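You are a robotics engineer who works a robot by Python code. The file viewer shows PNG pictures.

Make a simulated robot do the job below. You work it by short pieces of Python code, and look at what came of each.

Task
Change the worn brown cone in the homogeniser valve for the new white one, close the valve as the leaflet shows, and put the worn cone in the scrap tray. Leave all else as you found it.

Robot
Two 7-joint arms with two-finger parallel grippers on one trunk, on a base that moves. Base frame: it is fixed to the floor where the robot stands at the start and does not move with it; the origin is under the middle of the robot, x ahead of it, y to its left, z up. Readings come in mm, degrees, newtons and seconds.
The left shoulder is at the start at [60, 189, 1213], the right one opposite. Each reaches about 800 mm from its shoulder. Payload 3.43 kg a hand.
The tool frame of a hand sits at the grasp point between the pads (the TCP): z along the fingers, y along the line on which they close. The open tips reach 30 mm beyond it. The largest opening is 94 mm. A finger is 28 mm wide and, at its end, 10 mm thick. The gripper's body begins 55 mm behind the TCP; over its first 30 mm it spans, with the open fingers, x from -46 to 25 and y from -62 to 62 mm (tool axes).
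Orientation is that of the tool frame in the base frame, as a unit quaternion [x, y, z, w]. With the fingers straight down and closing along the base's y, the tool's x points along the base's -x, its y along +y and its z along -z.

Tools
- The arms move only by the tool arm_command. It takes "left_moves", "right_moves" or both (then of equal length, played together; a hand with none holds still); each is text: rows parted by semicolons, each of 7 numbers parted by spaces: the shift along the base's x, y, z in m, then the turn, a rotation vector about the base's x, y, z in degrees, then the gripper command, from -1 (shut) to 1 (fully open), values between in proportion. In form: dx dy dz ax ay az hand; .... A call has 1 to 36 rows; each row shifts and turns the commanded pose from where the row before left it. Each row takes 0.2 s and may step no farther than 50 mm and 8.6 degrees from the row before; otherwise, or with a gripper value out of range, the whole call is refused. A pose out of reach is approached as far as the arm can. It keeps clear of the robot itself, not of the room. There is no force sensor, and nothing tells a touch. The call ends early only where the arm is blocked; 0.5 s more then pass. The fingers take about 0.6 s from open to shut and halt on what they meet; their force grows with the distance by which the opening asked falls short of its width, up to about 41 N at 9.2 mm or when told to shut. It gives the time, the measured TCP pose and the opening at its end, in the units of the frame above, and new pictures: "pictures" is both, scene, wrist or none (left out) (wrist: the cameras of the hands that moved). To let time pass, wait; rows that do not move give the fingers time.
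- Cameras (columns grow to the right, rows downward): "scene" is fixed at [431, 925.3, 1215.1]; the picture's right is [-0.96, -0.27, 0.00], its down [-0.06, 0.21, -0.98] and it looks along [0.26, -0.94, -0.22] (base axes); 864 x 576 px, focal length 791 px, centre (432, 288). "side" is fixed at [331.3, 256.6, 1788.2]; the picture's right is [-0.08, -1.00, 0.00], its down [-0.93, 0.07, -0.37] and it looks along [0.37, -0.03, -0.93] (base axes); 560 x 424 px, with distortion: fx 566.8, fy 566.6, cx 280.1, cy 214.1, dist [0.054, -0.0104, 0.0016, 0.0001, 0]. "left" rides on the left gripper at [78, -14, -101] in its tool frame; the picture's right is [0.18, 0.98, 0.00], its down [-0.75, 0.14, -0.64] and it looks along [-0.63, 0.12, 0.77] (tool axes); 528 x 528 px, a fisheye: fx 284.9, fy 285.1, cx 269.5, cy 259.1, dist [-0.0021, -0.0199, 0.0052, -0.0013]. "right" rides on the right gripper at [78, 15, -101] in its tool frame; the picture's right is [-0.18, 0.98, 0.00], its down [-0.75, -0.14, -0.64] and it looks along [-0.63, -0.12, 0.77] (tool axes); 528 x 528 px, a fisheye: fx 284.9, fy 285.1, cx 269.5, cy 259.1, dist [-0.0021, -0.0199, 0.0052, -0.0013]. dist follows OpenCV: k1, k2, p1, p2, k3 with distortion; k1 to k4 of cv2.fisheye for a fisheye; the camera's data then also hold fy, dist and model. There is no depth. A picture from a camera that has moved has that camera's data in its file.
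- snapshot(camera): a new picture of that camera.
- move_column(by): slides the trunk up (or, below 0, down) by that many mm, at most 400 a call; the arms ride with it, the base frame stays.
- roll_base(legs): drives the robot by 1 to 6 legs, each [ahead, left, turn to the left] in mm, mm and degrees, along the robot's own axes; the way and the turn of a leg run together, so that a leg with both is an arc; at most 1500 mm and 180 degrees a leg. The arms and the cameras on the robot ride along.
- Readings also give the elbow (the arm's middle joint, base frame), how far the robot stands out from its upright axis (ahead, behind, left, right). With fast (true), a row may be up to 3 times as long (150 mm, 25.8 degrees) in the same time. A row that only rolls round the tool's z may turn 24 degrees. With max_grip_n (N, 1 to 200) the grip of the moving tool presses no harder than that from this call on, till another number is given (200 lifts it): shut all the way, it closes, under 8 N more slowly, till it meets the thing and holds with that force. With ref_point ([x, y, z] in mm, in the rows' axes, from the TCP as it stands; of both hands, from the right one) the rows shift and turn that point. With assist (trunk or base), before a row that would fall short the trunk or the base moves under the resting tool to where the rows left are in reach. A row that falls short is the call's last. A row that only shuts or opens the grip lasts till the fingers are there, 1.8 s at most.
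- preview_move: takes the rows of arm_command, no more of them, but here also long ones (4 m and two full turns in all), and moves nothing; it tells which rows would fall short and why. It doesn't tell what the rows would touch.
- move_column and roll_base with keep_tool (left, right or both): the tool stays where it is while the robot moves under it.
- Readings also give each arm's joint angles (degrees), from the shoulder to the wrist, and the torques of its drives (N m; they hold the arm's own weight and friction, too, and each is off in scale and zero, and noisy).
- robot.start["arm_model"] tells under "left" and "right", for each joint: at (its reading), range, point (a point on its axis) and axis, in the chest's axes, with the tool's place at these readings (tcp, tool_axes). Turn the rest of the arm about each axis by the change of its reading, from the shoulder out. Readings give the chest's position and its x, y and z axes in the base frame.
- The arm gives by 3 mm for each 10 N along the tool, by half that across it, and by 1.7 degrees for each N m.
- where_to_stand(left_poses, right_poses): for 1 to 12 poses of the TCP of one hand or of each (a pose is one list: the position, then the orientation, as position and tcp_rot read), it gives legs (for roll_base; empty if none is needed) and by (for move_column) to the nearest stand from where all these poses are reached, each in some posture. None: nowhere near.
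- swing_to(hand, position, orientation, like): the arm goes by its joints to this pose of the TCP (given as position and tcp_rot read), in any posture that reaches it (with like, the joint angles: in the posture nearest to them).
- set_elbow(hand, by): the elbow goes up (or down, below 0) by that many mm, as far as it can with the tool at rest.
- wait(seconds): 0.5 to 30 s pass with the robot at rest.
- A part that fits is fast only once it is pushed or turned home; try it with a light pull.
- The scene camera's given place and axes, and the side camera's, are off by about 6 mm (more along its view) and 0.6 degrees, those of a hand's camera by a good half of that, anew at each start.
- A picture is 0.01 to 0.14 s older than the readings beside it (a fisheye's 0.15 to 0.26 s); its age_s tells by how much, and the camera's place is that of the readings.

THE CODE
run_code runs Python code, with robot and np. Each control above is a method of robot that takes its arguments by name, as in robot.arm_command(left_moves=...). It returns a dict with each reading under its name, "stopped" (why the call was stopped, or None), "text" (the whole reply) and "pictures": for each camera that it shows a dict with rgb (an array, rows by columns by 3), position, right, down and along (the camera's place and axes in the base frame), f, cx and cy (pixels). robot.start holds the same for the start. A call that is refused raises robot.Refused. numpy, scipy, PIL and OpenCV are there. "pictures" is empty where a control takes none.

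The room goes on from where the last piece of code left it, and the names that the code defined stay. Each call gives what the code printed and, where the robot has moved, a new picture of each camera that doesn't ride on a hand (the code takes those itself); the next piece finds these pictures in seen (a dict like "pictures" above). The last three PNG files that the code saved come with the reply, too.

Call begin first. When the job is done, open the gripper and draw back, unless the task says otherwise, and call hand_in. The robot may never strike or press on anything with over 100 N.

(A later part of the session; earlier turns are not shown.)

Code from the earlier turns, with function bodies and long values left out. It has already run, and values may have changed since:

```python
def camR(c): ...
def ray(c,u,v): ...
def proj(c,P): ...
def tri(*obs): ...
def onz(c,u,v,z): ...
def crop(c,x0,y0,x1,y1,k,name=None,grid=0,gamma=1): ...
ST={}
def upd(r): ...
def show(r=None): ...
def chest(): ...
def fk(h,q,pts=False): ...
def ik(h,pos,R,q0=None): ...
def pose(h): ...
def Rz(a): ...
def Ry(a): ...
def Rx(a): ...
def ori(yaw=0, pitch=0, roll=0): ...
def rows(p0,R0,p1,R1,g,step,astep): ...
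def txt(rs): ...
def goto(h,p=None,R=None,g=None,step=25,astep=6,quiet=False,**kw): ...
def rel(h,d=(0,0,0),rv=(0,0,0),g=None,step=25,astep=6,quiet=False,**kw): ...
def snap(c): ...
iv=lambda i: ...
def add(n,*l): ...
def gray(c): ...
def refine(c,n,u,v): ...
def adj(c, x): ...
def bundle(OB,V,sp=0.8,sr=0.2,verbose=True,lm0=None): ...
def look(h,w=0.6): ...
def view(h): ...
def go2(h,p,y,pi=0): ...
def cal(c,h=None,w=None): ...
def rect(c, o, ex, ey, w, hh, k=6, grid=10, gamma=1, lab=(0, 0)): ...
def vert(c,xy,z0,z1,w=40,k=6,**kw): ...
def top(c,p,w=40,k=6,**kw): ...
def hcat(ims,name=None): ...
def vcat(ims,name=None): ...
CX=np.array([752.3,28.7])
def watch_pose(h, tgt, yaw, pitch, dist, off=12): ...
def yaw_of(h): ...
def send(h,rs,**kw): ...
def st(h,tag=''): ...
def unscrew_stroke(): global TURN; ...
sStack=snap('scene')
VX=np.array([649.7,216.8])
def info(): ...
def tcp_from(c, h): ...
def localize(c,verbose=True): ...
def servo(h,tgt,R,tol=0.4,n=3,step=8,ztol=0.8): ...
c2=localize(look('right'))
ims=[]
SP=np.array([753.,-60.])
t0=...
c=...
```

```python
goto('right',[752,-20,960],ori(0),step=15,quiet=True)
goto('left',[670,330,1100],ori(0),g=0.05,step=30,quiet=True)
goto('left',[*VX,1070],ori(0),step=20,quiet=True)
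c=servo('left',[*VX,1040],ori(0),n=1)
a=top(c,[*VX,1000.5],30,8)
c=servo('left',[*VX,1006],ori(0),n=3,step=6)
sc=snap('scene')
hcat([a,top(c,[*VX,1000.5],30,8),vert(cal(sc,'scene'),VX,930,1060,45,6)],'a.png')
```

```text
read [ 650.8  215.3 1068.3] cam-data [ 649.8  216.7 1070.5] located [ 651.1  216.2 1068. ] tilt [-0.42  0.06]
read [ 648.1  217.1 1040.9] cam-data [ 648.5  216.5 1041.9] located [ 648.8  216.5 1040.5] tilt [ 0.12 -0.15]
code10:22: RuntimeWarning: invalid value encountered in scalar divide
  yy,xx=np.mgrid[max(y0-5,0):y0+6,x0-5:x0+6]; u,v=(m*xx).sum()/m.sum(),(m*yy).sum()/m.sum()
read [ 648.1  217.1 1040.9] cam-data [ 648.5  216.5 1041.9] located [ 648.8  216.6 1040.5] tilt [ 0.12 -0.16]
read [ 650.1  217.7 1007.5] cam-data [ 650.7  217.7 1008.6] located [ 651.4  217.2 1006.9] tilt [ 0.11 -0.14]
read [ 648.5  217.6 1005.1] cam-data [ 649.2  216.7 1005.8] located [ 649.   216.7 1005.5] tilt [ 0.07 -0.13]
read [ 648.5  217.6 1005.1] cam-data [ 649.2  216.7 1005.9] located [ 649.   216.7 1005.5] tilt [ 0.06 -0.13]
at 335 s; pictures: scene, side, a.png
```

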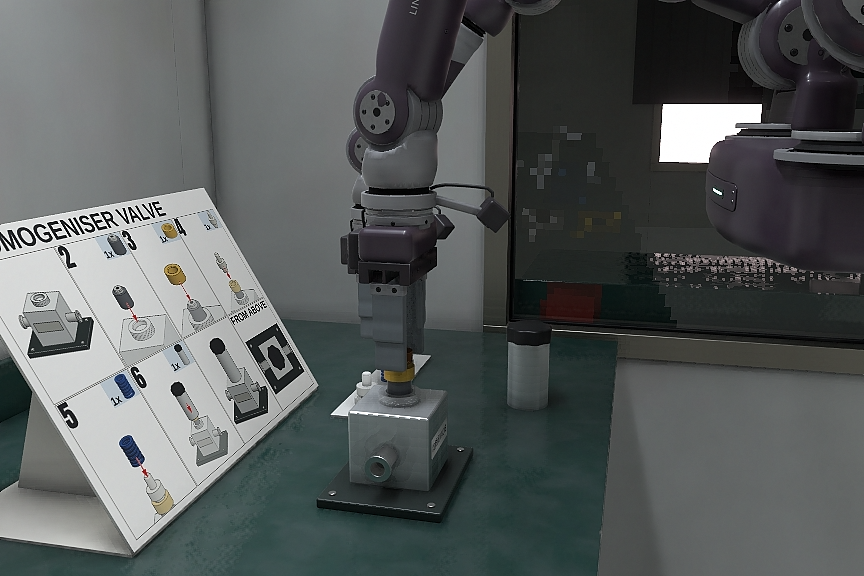

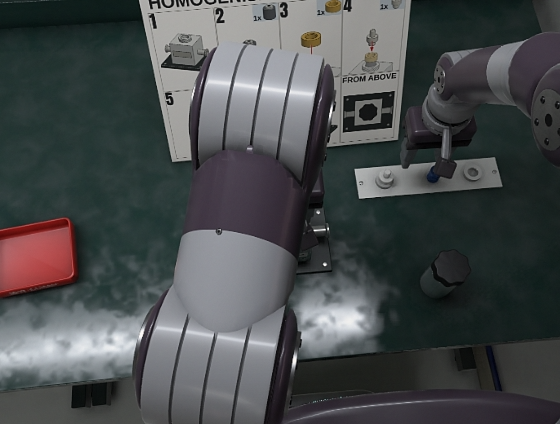

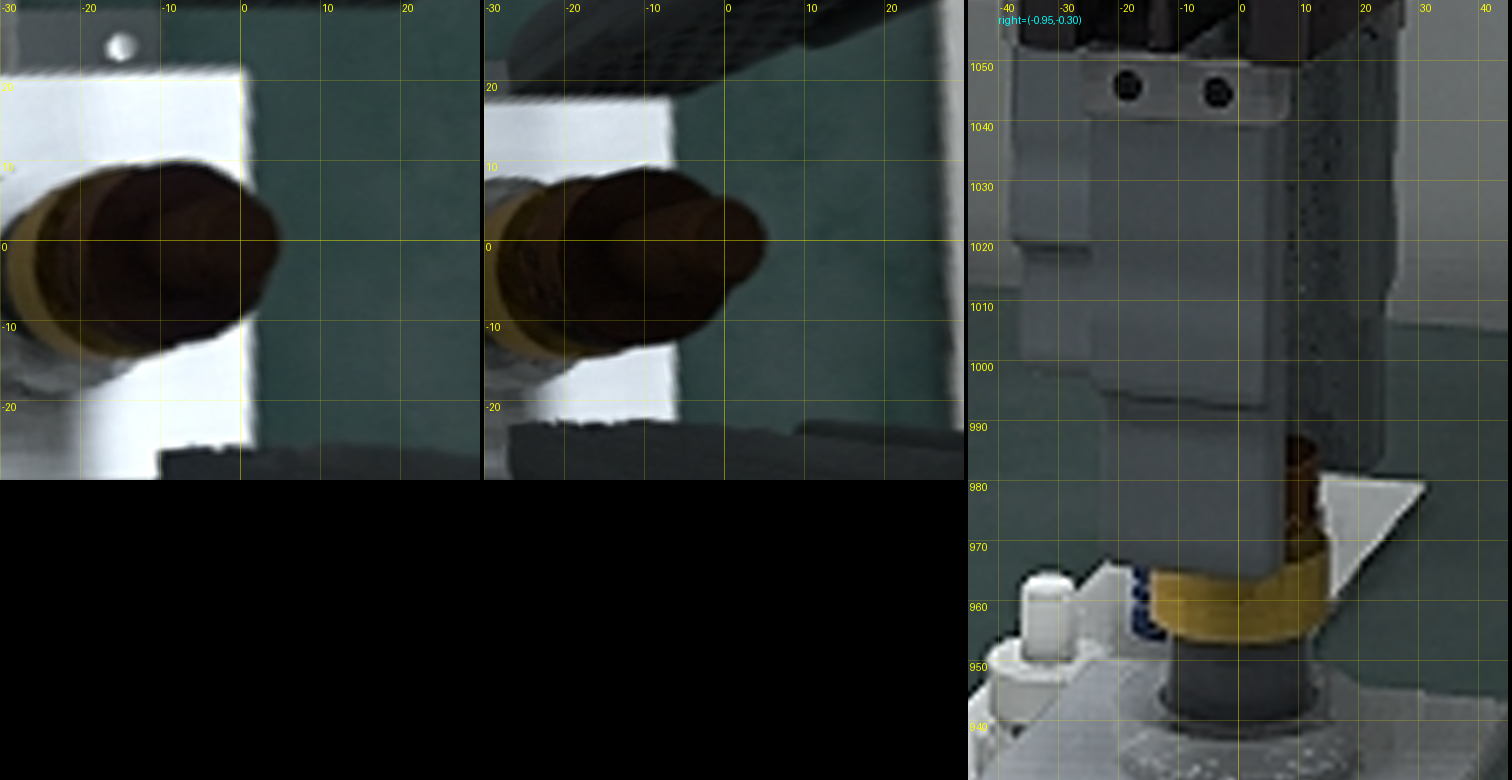

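```python
rel('left',g=-1,max_grip_n=12,quiet=True); st('left','shut'); c=localize(look('left'))
ims=[]
if 23<ST['left_finger_gap']<27.5:
    for dz in(4,8):
        rel('left',(0,0,dz),step=1.5,quiet=True); c=localize(look('left')); print(ST['left_joint torques']); ims.append(vert(cal(snap('scene'),'scene'),VX,930,1030,35,8))
    hcat(ims,'a.png')
```

```text
shut [ 647.1  216.4 1006.7] yaw 0.0 tilt [-0.11  0.11] gap 24.9 dev [-1.2 -1.   1.5  0.1  0.2  0.2] tq [-0.13, -9.6, -8.47, -2.92, -0.09, 0.01, 0.03]
read [ 647.1  216.4 1006.7] cam-data [ 649.2  216.6 1008. ] located [ 649.6  216.4 1006.9] tilt [-0.11  0.04]
read [ 648.9  217.9 1010.7] cam-data [ 649.7  217.8 1010.7] located [ 649.4  217.  1009.9] tilt [-0.05  0.03]
[0.07, -9.78, -8.36, -2.81, -0.1, -0.02, 0.03]
read [ 648.7  216.8 1018.3] cam-data [ 650.2  216.3 1018.9] located [ 649.6  216.3 1018.2] tilt [-0.11  0.09]
[0.03, -9.65, -8.43, -2.91, -0.1, -0.02, 0.05]
at 341 s; pictures: scene, side, a.png
```

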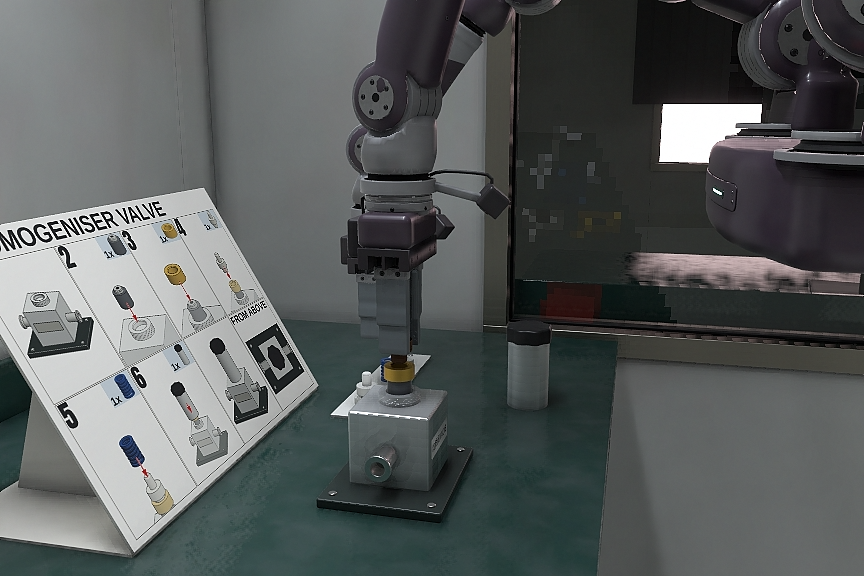

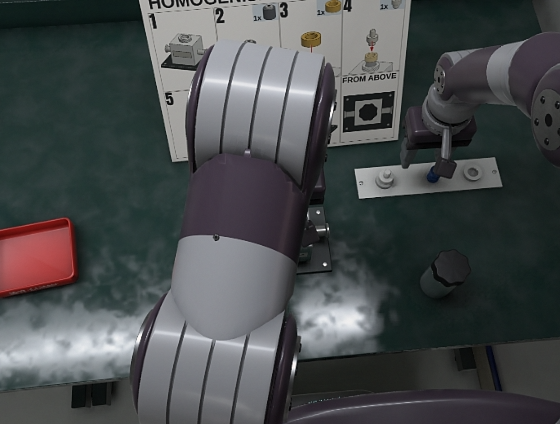

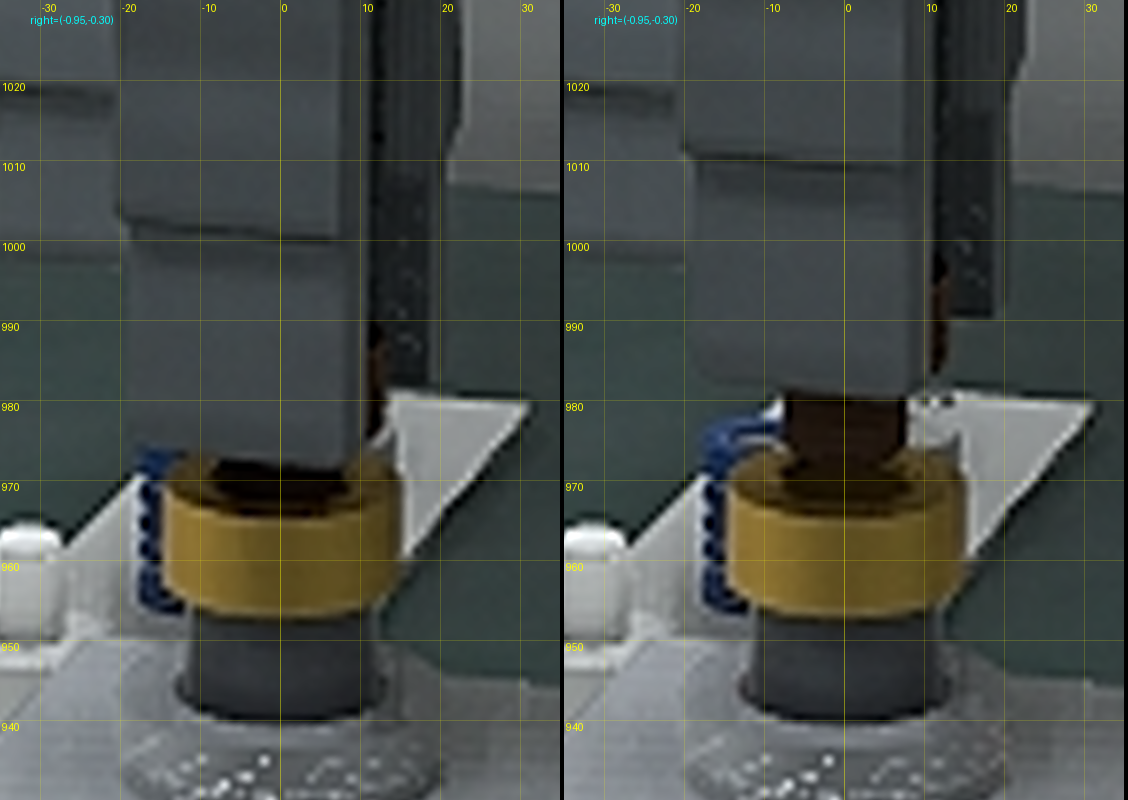

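```python
rel('left',(0,0,20),step=2.5,quiet=True); c=localize(look('left')); a=vert(cal(snap('scene'),'scene'),VX,930,1030,35,8)
rel('left',(0,0,15),step=5,quiet=True); rel('left',(55,0,0),step=10,quiet=True); c=localize(look('left'))
hcat([a,top(c,[*VX,971],25,14,gamma=.7,grid=5)],'a.png'); cBoreL=c
```

```text
read [ 649.1  216.2 1038.8] cam-data [ 649.9  217.2 1037.8] located [ 649.6  215.9 1038.2] tilt [0.   0.07]
read [ 703.2  217.6 1051.7] cam-data [ 704.8  216.8 1054.3] located [ 703.6  216.8 1052.6] tilt [-0.03  0.08]
at 347 s; pictures: scene, side, a.png
```

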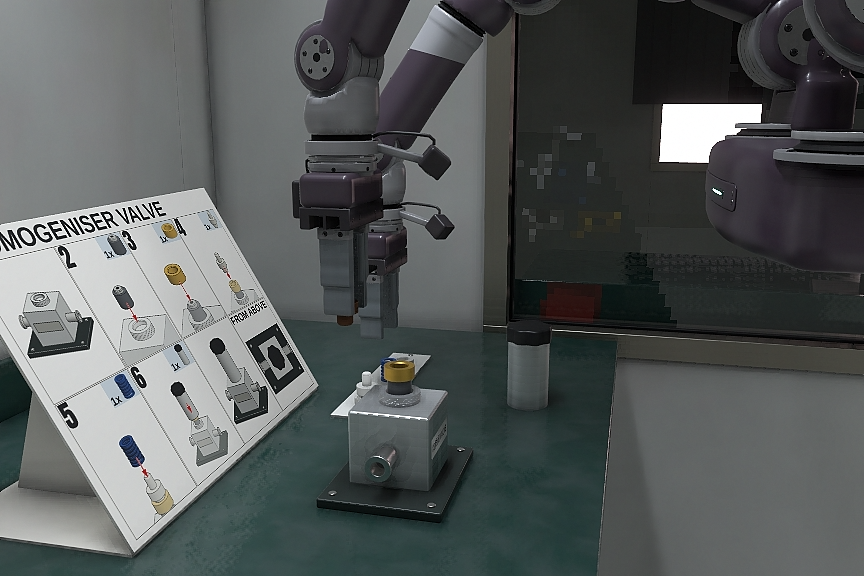

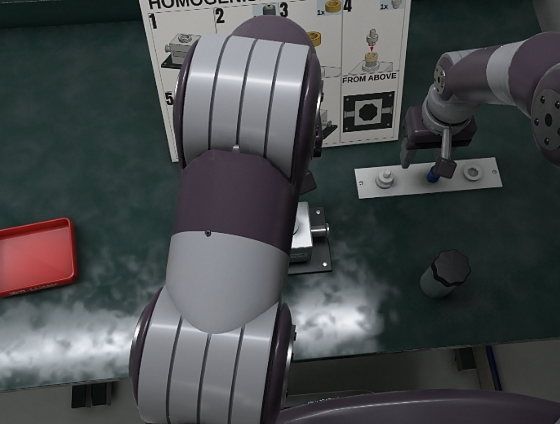

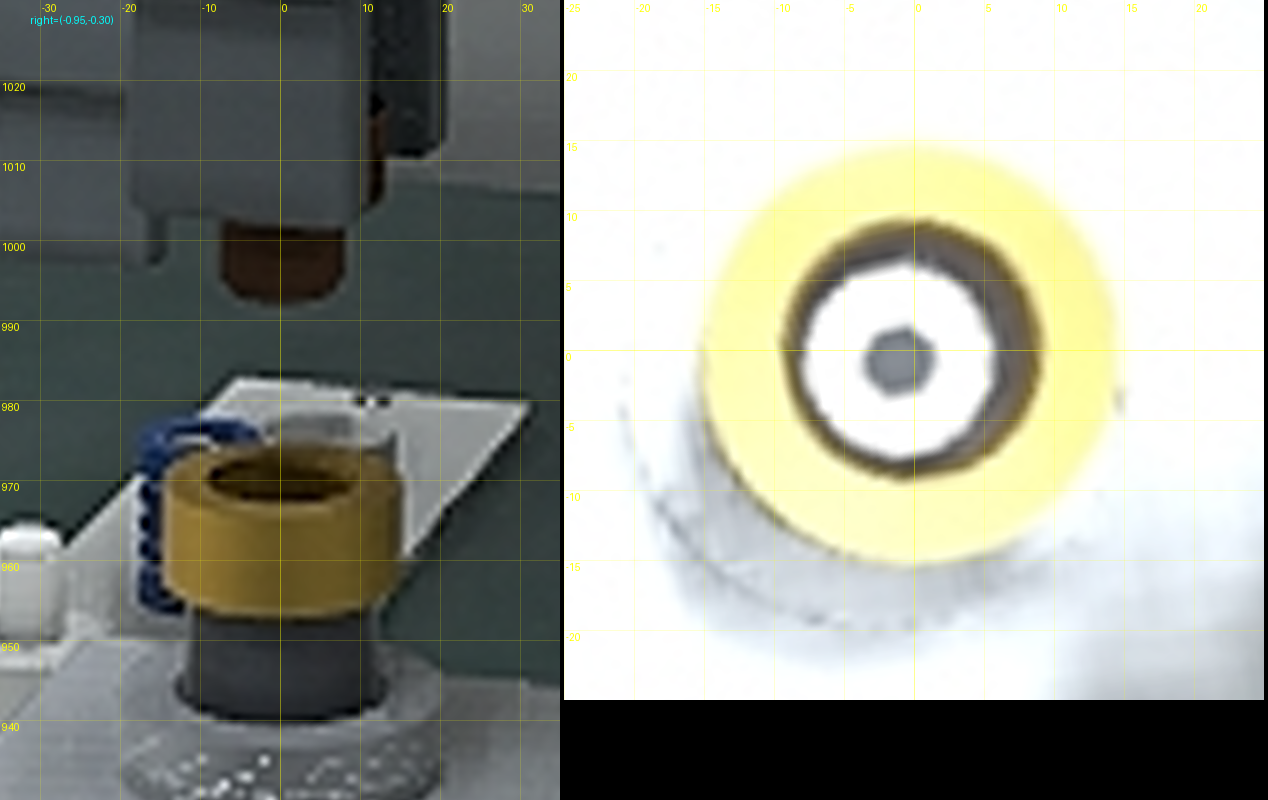

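```python
goto('left',[720,490,1090],ori(0),step=20,quiet=True)
goto('right',[*CX,950],ori(0),step=15,quiet=True,g=0.05)
c=servo('right',[*CX,930],ori(0),n=1)
a=top(c,[*CX,892],30,8)
c=servo('right',[*CX,897.5],ori(0),n=3,step=6)
hcat([a,top(c,[*CX,892],30,8),top(c,[*CX,877],30,8)],'a.png')
```

```text
read [754.1  30.5 950.1] cam-data [754.   30.4 948.5] located [753.4  29.8 949. ] tilt [-0.16 -0.57]
read [751.8  29.6 931.4] cam-data [752.2  30.8 930.6] located [751.9  29.5 930.3] tilt [0.13 0.02]
read [751.7  29.6 931.4] cam-data [752.1  30.8 930.6] located [751.9  29.6 930.3] tilt [ 0.11 -0.  ]
read [753.3  28.2 897.5] cam-data [753.8  27.6 897.5] located [752.8  27.7 897.5] tilt [0.04 0.11]
read [751.2  29.1 898.3] cam-data [752.   29.6 896.9] located [751.7  29.  897.6] tilt [0.12 0.1 ]
read [751.6  28.6 898.4] cam-data [752.5  29.1 897. ] located [752.   28.5 897.7] tilt [0.1 0.1]
at 358 s; pictures: scene, side, a.png
```

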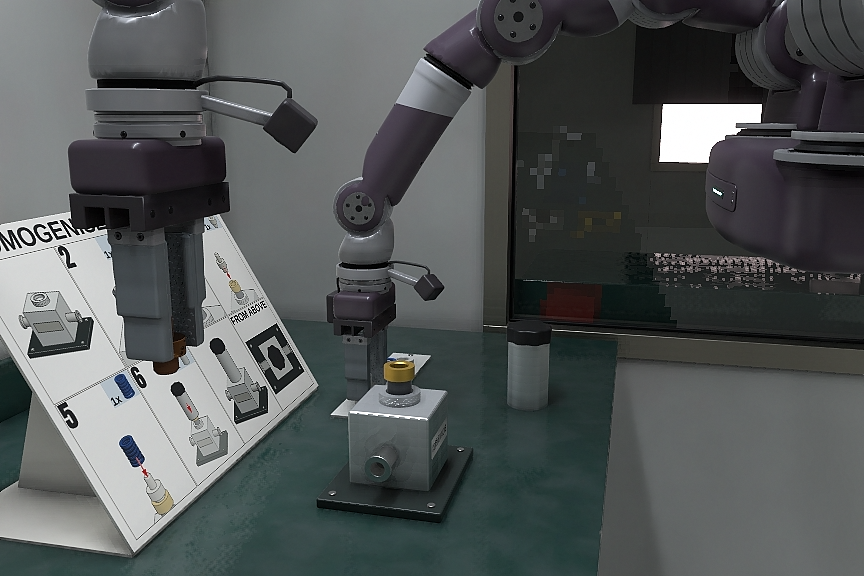

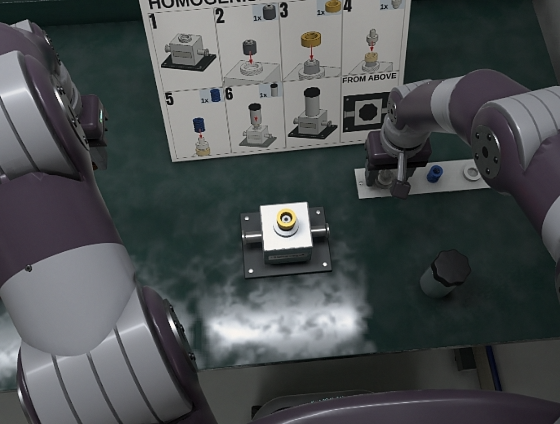

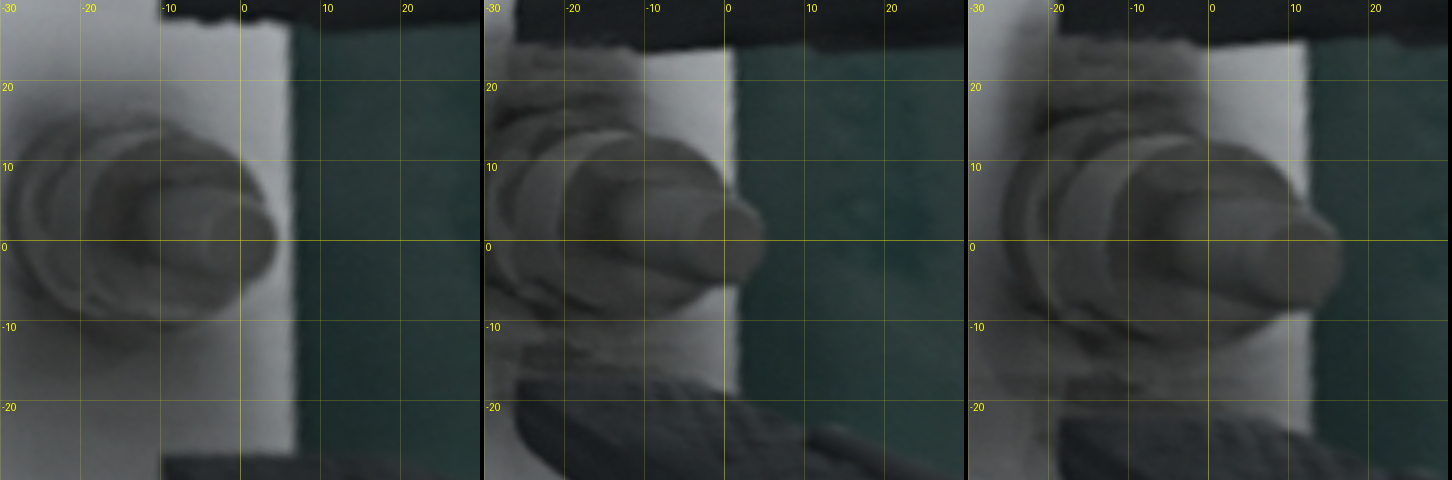

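```python
rel('right',g=-1,max_grip_n=15,quiet=True); st('right','shut'); c=localize(look('right')); cN0=c
if 23<ST['right_finger_gap']<27.5:
    rel('right',(0,0,6),step=1.5,quiet=True); c=localize(look('right')); print(ST['right_joint torques'])
    if ST['right_joint torques'][1]>-20:
        rel('right',(0,0,20),step=3,quiet=True)
        goto('right',[740,50,1050],ori(0),step=15,quiet=True)
        goto('right',[*VX,1050],ori(0),step=15,quiet=True)
        c=servo('right',[*VX,1025],ori(0),n=3,step=5); sc=cal(snap('scene'),'scene')
        z=c['pose'][0][2]
        hcat([vert(sc,VX,940,1030,30,9,grid=5),top(c,[*VX,z-20.7],25,9,gamma=.7,grid=5),top(c,[*VX,971],25,9,gamma=.7,grid=5)],'a.png')
```

```text
shut [751.7  28.7 897.6] yaw -0.0 tilt [0.11 0.46] gap 25.1 dev [-1.2 -1.4 -2.6  0.3 -0.   0.2] tq [-1.1, -16.35, -9.04, -3.23, -0.13, 0.11, 0.16]
read [752.   28.5 897.6] cam-data [753.   29.9 898.3] located [752.8  28.8 897.9] tilt [0.07 0.28]
read [751.5  29.4 903.2] cam-data [751.5  30.7 903.6] located [751.5  28.9 903.2] tilt [0.07 0.25]
[-0.98, -16.74, -8.87, -3.05, -0.02, 0.18, 0.12]
read [ 652.   217.5 1052. ] cam-data [ 649.8  217.8 1049.9] located [ 649.9  216.7 1050.7] tilt [ 0.19 -0.48]
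read [ 650.4  215.8 1024.3] cam-data [ 650.5  216.2 1024.5] located [ 650.3  215.2 1024.5] tilt [-0.03 -0.04]
read [ 650.6  218.9 1024.7] cam-data [ 651.1  220.3 1024.8] located [ 650.6  217.9 1025.5] tilt [-0.13 -0.07]
read [ 648.6  217.9 1025.2] cam-data [ 650.6  218.  1025.9] located [ 649.8  216.5 1025.5] tilt [-0.18 -0.03]
at 375 s; pictures: scene, side, a.png
```

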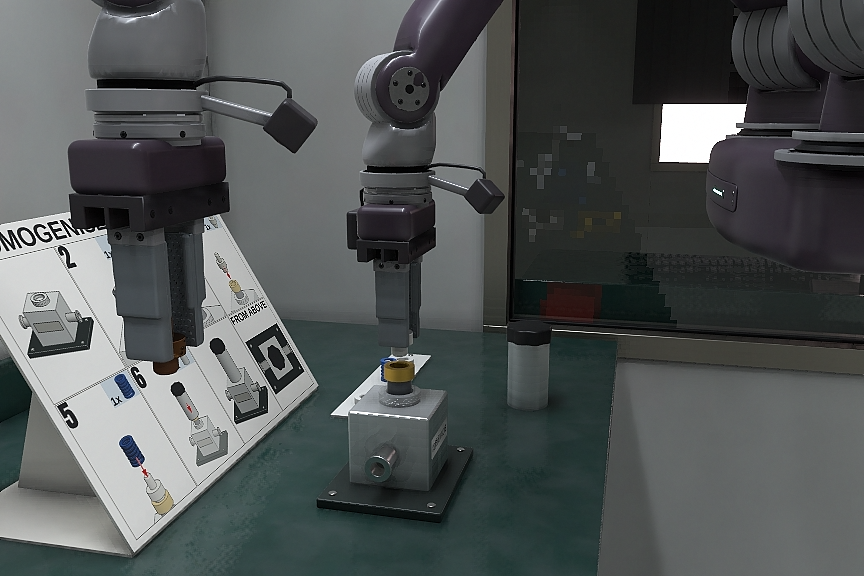

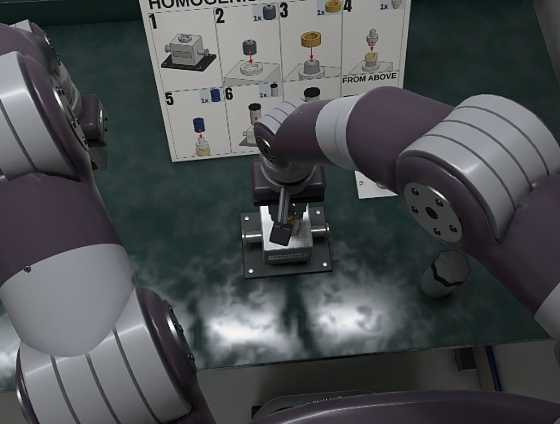

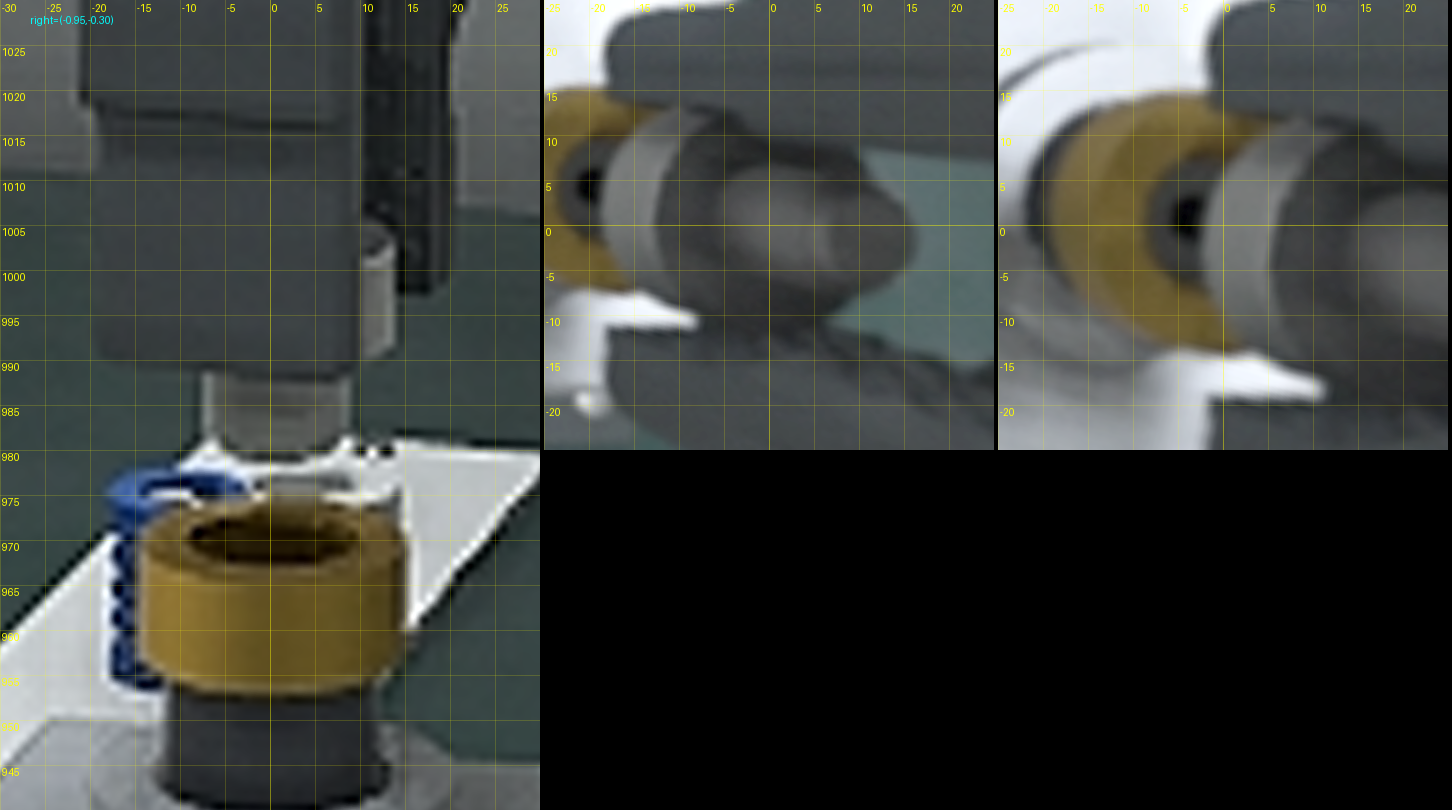

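```python
def descend(h,xy,zmin,dz=1.5,n=20,thr=1.3,gain=0.6):
    c=localize(look(h),False); t0=None; zp=c['pose'][0][2]
    for i in range(n):
        e=np.array(xy)-c['pose'][0][:2]; e=np.where(np.abs(e)>0.3,e*gain,0)
        rel(h,(e[0],e[1],-dz),step=1.0,quiet=True); c=localize(look(h,0.5),False); p=c['pose'][0]; tq=ST[h+'_joint torques']
        print(p.round(1),'dz %.1f'%(p[2]-zp),tq); zp=p[2]
        if t0 is None: t0=tq[1]
        if tq[1]>t0+thr or p[2]<zmin: break
    return c
rel('right',(0,0.3,-6),step=2,quiet=True)
c=descend('right',VX+[0.1,0.1],1004.5,n=12)
sc=cal(snap('scene'),'scene'); z=c['pose'][0][2]
hcat([vert(sc,VX,940,1030,30,9,grid=5),top(c,[*VX,z-20.7],25,9,gamma=.7,grid=5)],'a.png')
```

```text
[ 649.7  216.8 1018.5] dz -1.0 [-0.94, -15.52, -9.51, -3.21, -0.13, 0.14, 0.14]
[ 649.   217.1 1017.1] dz -1.4 [-0.81, -15.73, -9.43, -3.11, -0.09, 0.17, 0.14]
[ 649.5  216.8 1015.3] dz -1.8 [-0.82, -15.88, -9.42, -3.27, -0.11, 0.14, 0.12]
[ 649.7  216.9 1013.6] dz -1.7 [-1.04, -15.39, -9.58, -3.09, -0.1, 0.18, 0.14]
[ 650.2  216.9 1012.7] dz -0.9 [-0.97, -15.49, -9.47, -3.1, -0.09, 0.17, 0.15]
[ 649.5  217.2 1010.3] dz -2.3 [-0.96, -15.69, -9.58, -3.2, -0.13, 0.16, 0.14]
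[ 649.5  216.4 1009.3] dz -1.0 [-0.92, -15.56, -9.26, -3.0, -0.07, 0.16, 0.15]
[ 649.8  216.9 1007.2] dz -2.1 [-1.09, -15.24, -9.01, -2.95, -0.09, 0.12, 0.14]
[ 650.   217.6 1007.2] dz 0.0 [-1.06, -14.53, -8.56, -2.94, -0.02, 0.02, 0.12]
[ 649.9  217.5 1007. ] dz -0.2 [-1.15, -11.93, -6.9, -2.11, -0.07, 0.12, 0.13]
at 388 s; pictures: scene, side, a.png
```

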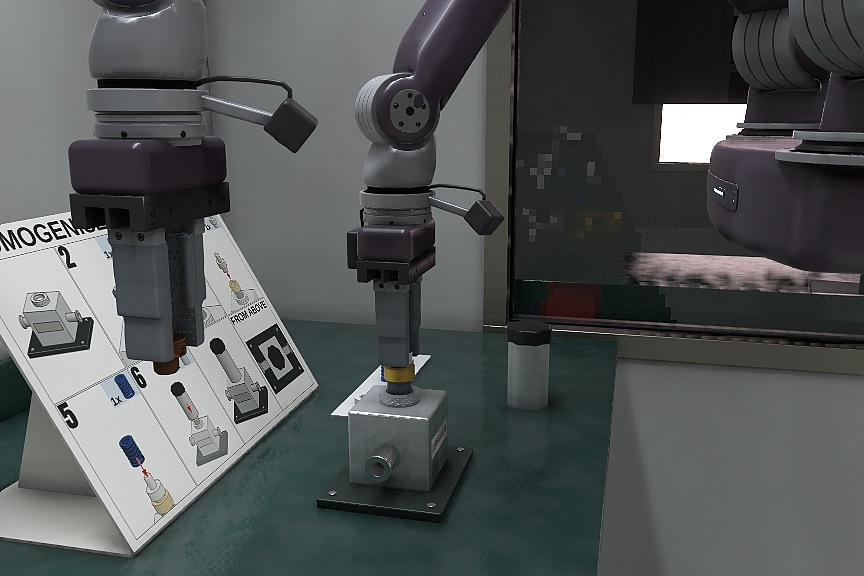

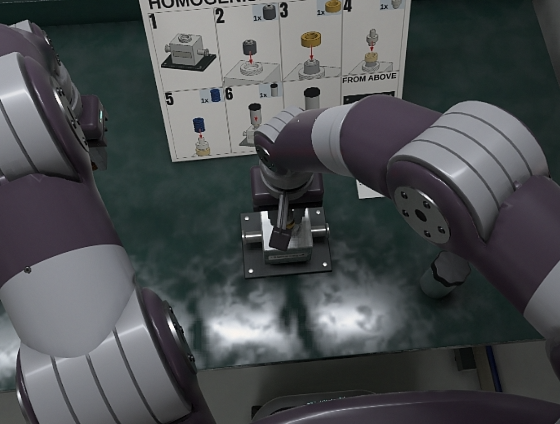

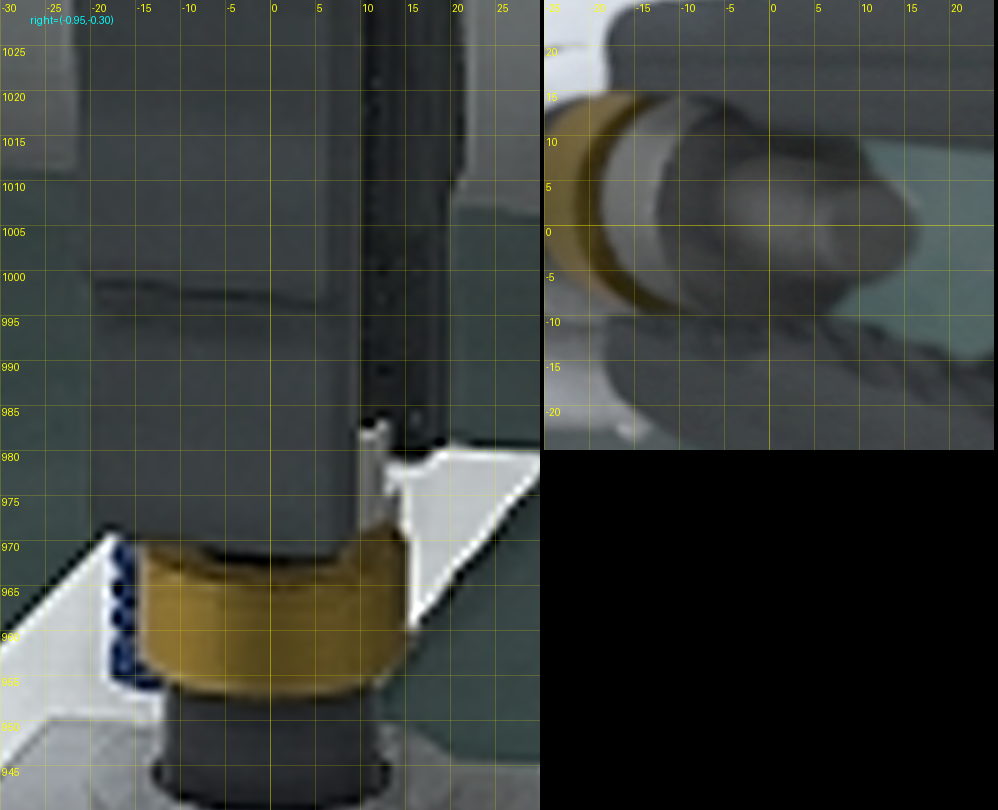

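```python
rel('right',(0,0,2),step=1,quiet=True)
rel('right',g=-0.25,quiet=True); rel('right',g=0.05,quiet=True)
rel('right',(0,0,50),step=6,quiet=True); c=localize(look('right')); sc=cal(snap('scene'),'scene')
hcat([vert(cal(sStack,'scene'),VX,930,1020,25,10,grid=5),vert(sc,VX,930,1020,25,10,grid=5),top(c,[*VX,1000.5],25,10,gamma=.7,grid=5)],'a.png')
```

```text
read [ 649.2  218.2 1056.1] cam-data [ 649.7  217.9 1055.9] located [ 649.5  217.4 1056.3] tilt [-0.16 -0.09]
at 393 s; pictures: scene, side, a.png
```

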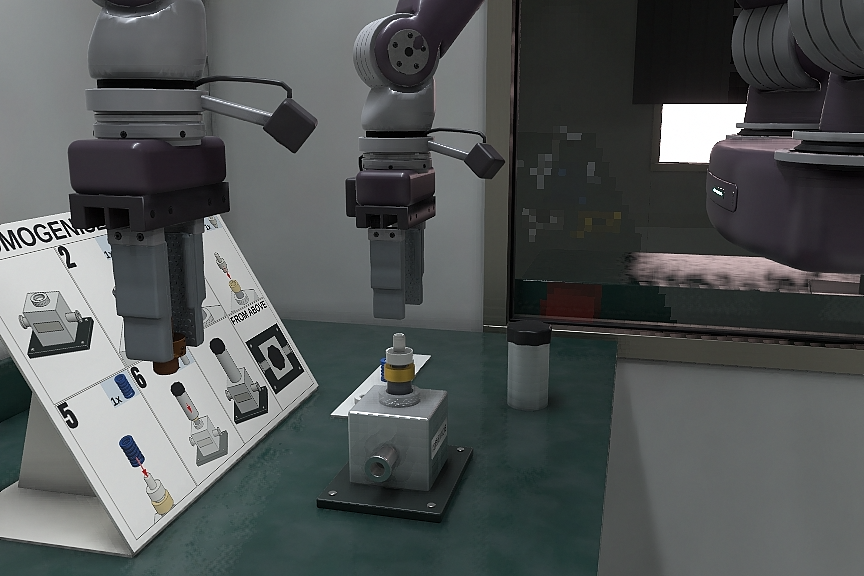

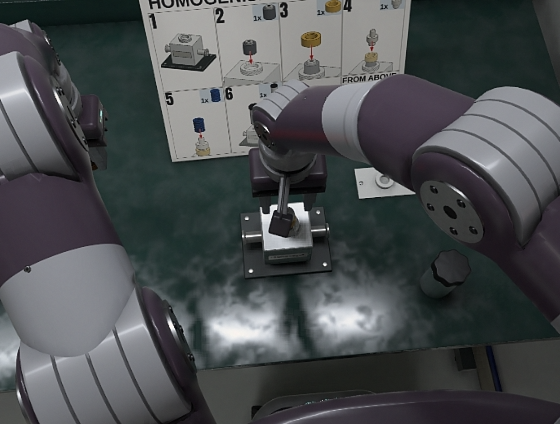

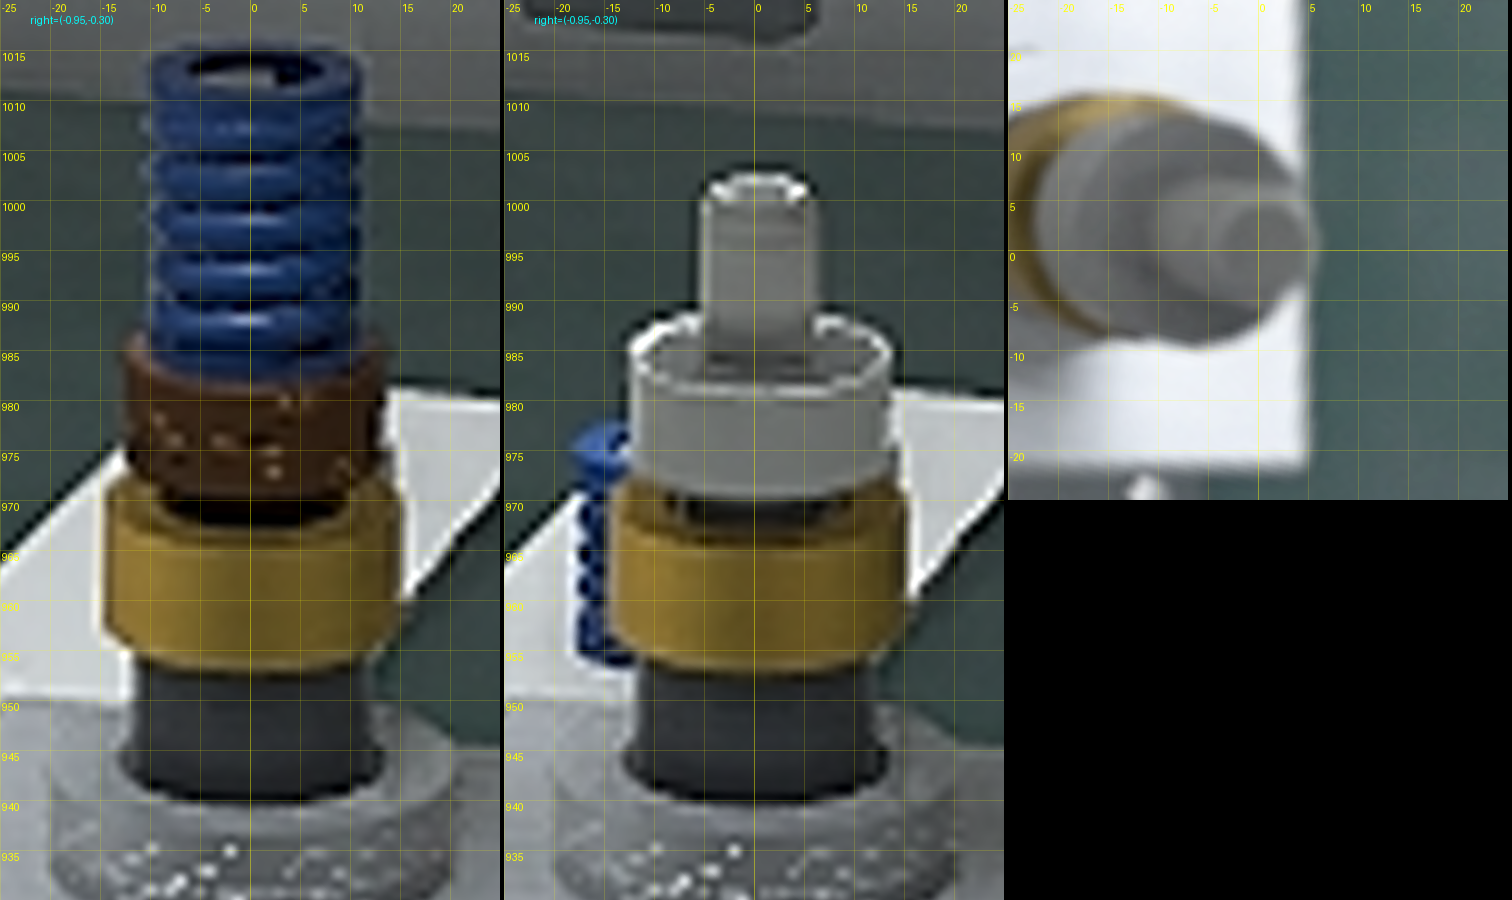

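```python
SP=np.array([753.0,-60.3])
goto('right',[740,40,1040],ori(0),step=25,quiet=True)
goto('right',[*SP,950],ori(0),step=20,quiet=True)
c=servo('right',[*SP,925],ori(0),n=1)
c=servo('right',[*SP,890.6],ori(0),n=3,step=6)
a=top(c,[*SP,881.5],25,9,gamma=.7,grid=5)
rel('right',g=-1,max_grip_n=12,quiet=True); st('right','shut'); c=localize(look('right')); b=top(c,[*SP,881.5],25,9,gamma=.7,grid=5)
hcat([a,b],'b.png')
if 19.5<ST['right_finger_gap']<23:
    rel('right',(0,0,20),step=4,quiet=True)
    goto('right',[740,20,1065],ori(0),step=15,quiet=True)
    goto('right',[*VX,1065],ori(0),step=15,quiet=True)
    c=servo('right',[*(VX+[0,0.4]),1045],ori(0),n=3,step=5); sc=cal(snap('scene'),'scene')
    z=c['pose'][0][2]
    hcat([vert(sc,VX,960,1050,30,9,grid=5),top(c,[*VX,z-9.3],25,9,gamma=.7,grid=5),top(c,[*VX,985.5],25,9,gamma=.7,grid=5)],'a.png')
```

```text
read [749.7 -57.8 948.6] cam-data [751.6 -58.1 950.1] located [750.5 -58.5 949.3] tilt [0.13 0.15]
read [755.1 -60.5 925.5] cam-data [753.9 -60.  924.6] located [754.  -60.7 924.9] tilt [0.13 0.09]
read [755.  -60.5 925.6] cam-data [753.8 -59.9 924.6] located [754.  -60.6 924.9] tilt [0.14 0.08]
read [753.4 -60.9 890.9] cam-data [754.9 -59.3 890.7] located [753.7 -60.2 890.9] tilt [0.1  0.03]
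read [753.1 -60.4 891.3] cam-data [751.6 -59.7 890.9] located [752.8 -60.4 891.1] tilt [0.16 0.07]
shut [753.2 -59.4 890.7] yaw 0.1 tilt [0. 0.] gap 21.2 dev [-0.2  0.9 -2.9  0.1  0.1  0.2] tq [-0.95, -17.21, -8.63, -2.8, -0.11, 0.16, 0.14]
read [753.3 -59.4 890.7] cam-data [752.9 -59.4 891. ] located [752.8 -59.7 890.7] tilt [-0.03 -0.07]
read [ 651.7  216.4 1065.9] cam-data [ 650.7  217.1 1065.9] located [ 650.8  216.1 1065.3] tilt [ 0.19 -0.01]
read [ 649.8  217.  1044.4] cam-data [ 649.3  216.9 1043.6] located [ 649.3  216.3 1044.8] tilt [ 0.11 -0.08]
read [ 648.7  216.7 1045.8] cam-data [ 650.5  217.8 1045.4] located [ 649.7  217.3 1045.8] tilt [ 0.04 -0.09]
read [ 650.7  217.7 1045.4] cam-data [ 650.5  218.4 1043.9] located [ 650.   217.5 1044.8] tilt [ 0.14 -0.07]
at 420 s; pictures: scene, side, b.png, a.png
```

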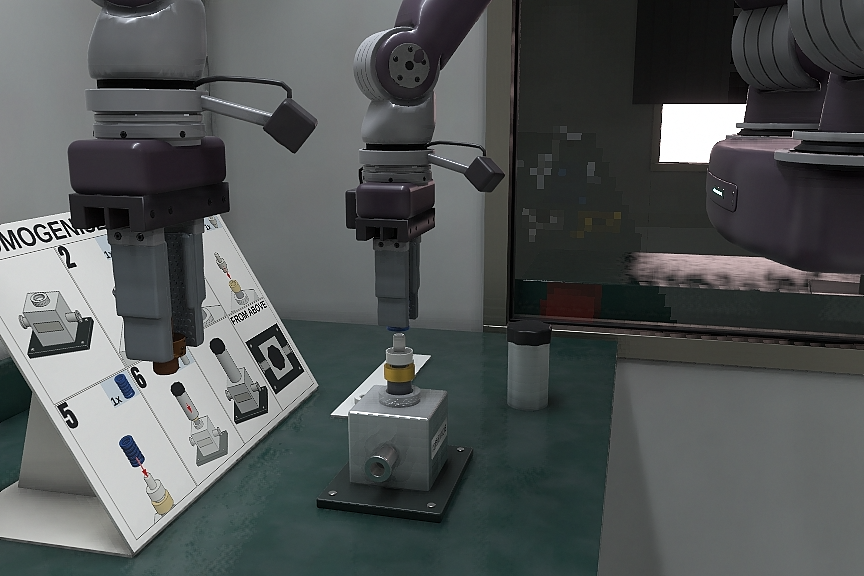

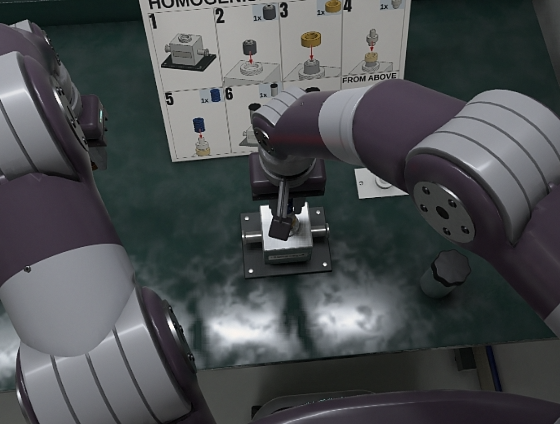

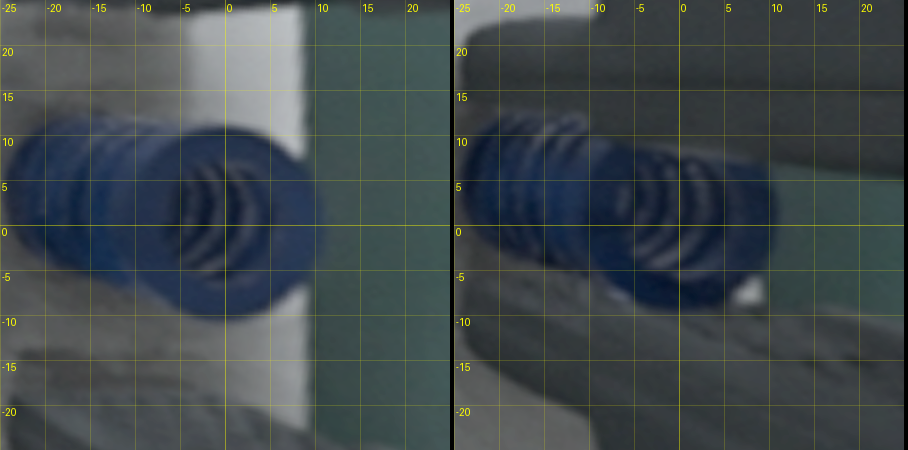

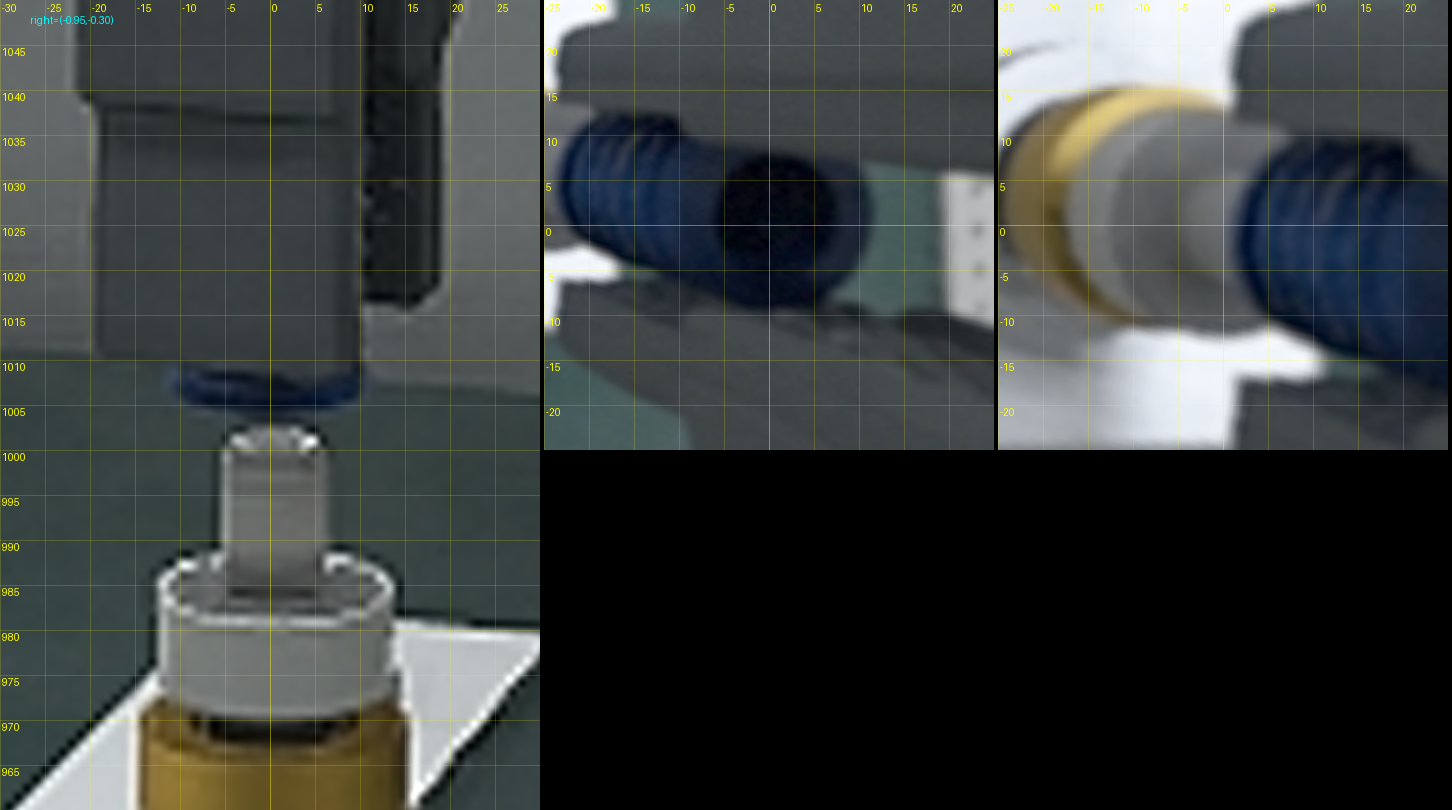

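```python
c=descend('right',[649.3,216.9],1021,dz=1.6,n=17)
sc=cal(snap('scene'),'scene'); z=c['pose'][0][2]
hcat([vert(sc,VX,940,1030,30,9,grid=5),top(c,[*VX,z-9.3],25,9,gamma=.7,grid=5)],'a.png')
```

```text
[ 649.8  217.2 1044.1] dz -0.8 [-1.02, -15.3, -9.45, -3.21, -0.1, 0.16, 0.1]
[ 649.5  217.6 1042.1] dz -1.9 [-0.81, -15.26, -9.36, -3.43, -0.12, 0.15, 0.17]
[ 648.8  217.2 1040.2] dz -2.0 [-0.84, -15.31, -9.47, -3.17, -0.08, 0.12, 0.15]
[ 649.4  216.9 1039. ] dz -1.2 [-0.9, -15.29, -9.55, -3.36, -0.08, 0.16, 0.13]
[ 650.   216.7 1037.3] dz -1.7 [-0.87, -15.41, -9.25, -3.15, -0.11, 0.16, 0.13]
[ 649.4  216.3 1036.2] dz -1.1 [-0.83, -15.31, -9.56, -3.34, -0.07, 0.16, 0.13]
[ 648.7  216.7 1033.9] dz -2.3 [-0.94, -15.4, -9.58, -3.38, -0.09, 0.18, 0.17]
[ 649.1  216.9 1031.8] dz -2.0 [-0.95, -15.21, -9.51, -3.34, -0.12, 0.16, 0.15]
[ 649.7  216.6 1030.3] dz -1.5 [-0.92, -15.34, -9.52, -3.39, -0.12, 0.18, 0.15]
[ 649.8  217.  1028.6] dz -1.7 [-0.91, -15.52, -9.36, -3.25, -0.13, 0.15, 0.17]
[ 649.2  217.6 1026.2] dz -2.4 [-0.86, -15.6, -9.58, -3.29, -0.11, 0.15, 0.13]
[ 649.4  217.  1025.2] dz -0.9 [-0.89, -15.39, -9.3, -3.18, -0.11, 0.16, 0.13]
[ 649.4  216.2 1024.2] dz -1.1 [-0.64, -15.51, -9.34, -3.09, -0.12, 0.15, 0.14]
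[ 649.2  217.2 1022.9] dz -1.3 [-0.86, -15.38, -9.5, -3.19, -0.12, 0.16, 0.14]
[ 649.1  217.4 1022.7] dz -0.2 [-0.76, -13.99, -7.87, -2.36, -0.06, 0.34, 0.14]
at 438 s; pictures: scene, side, a.png
```

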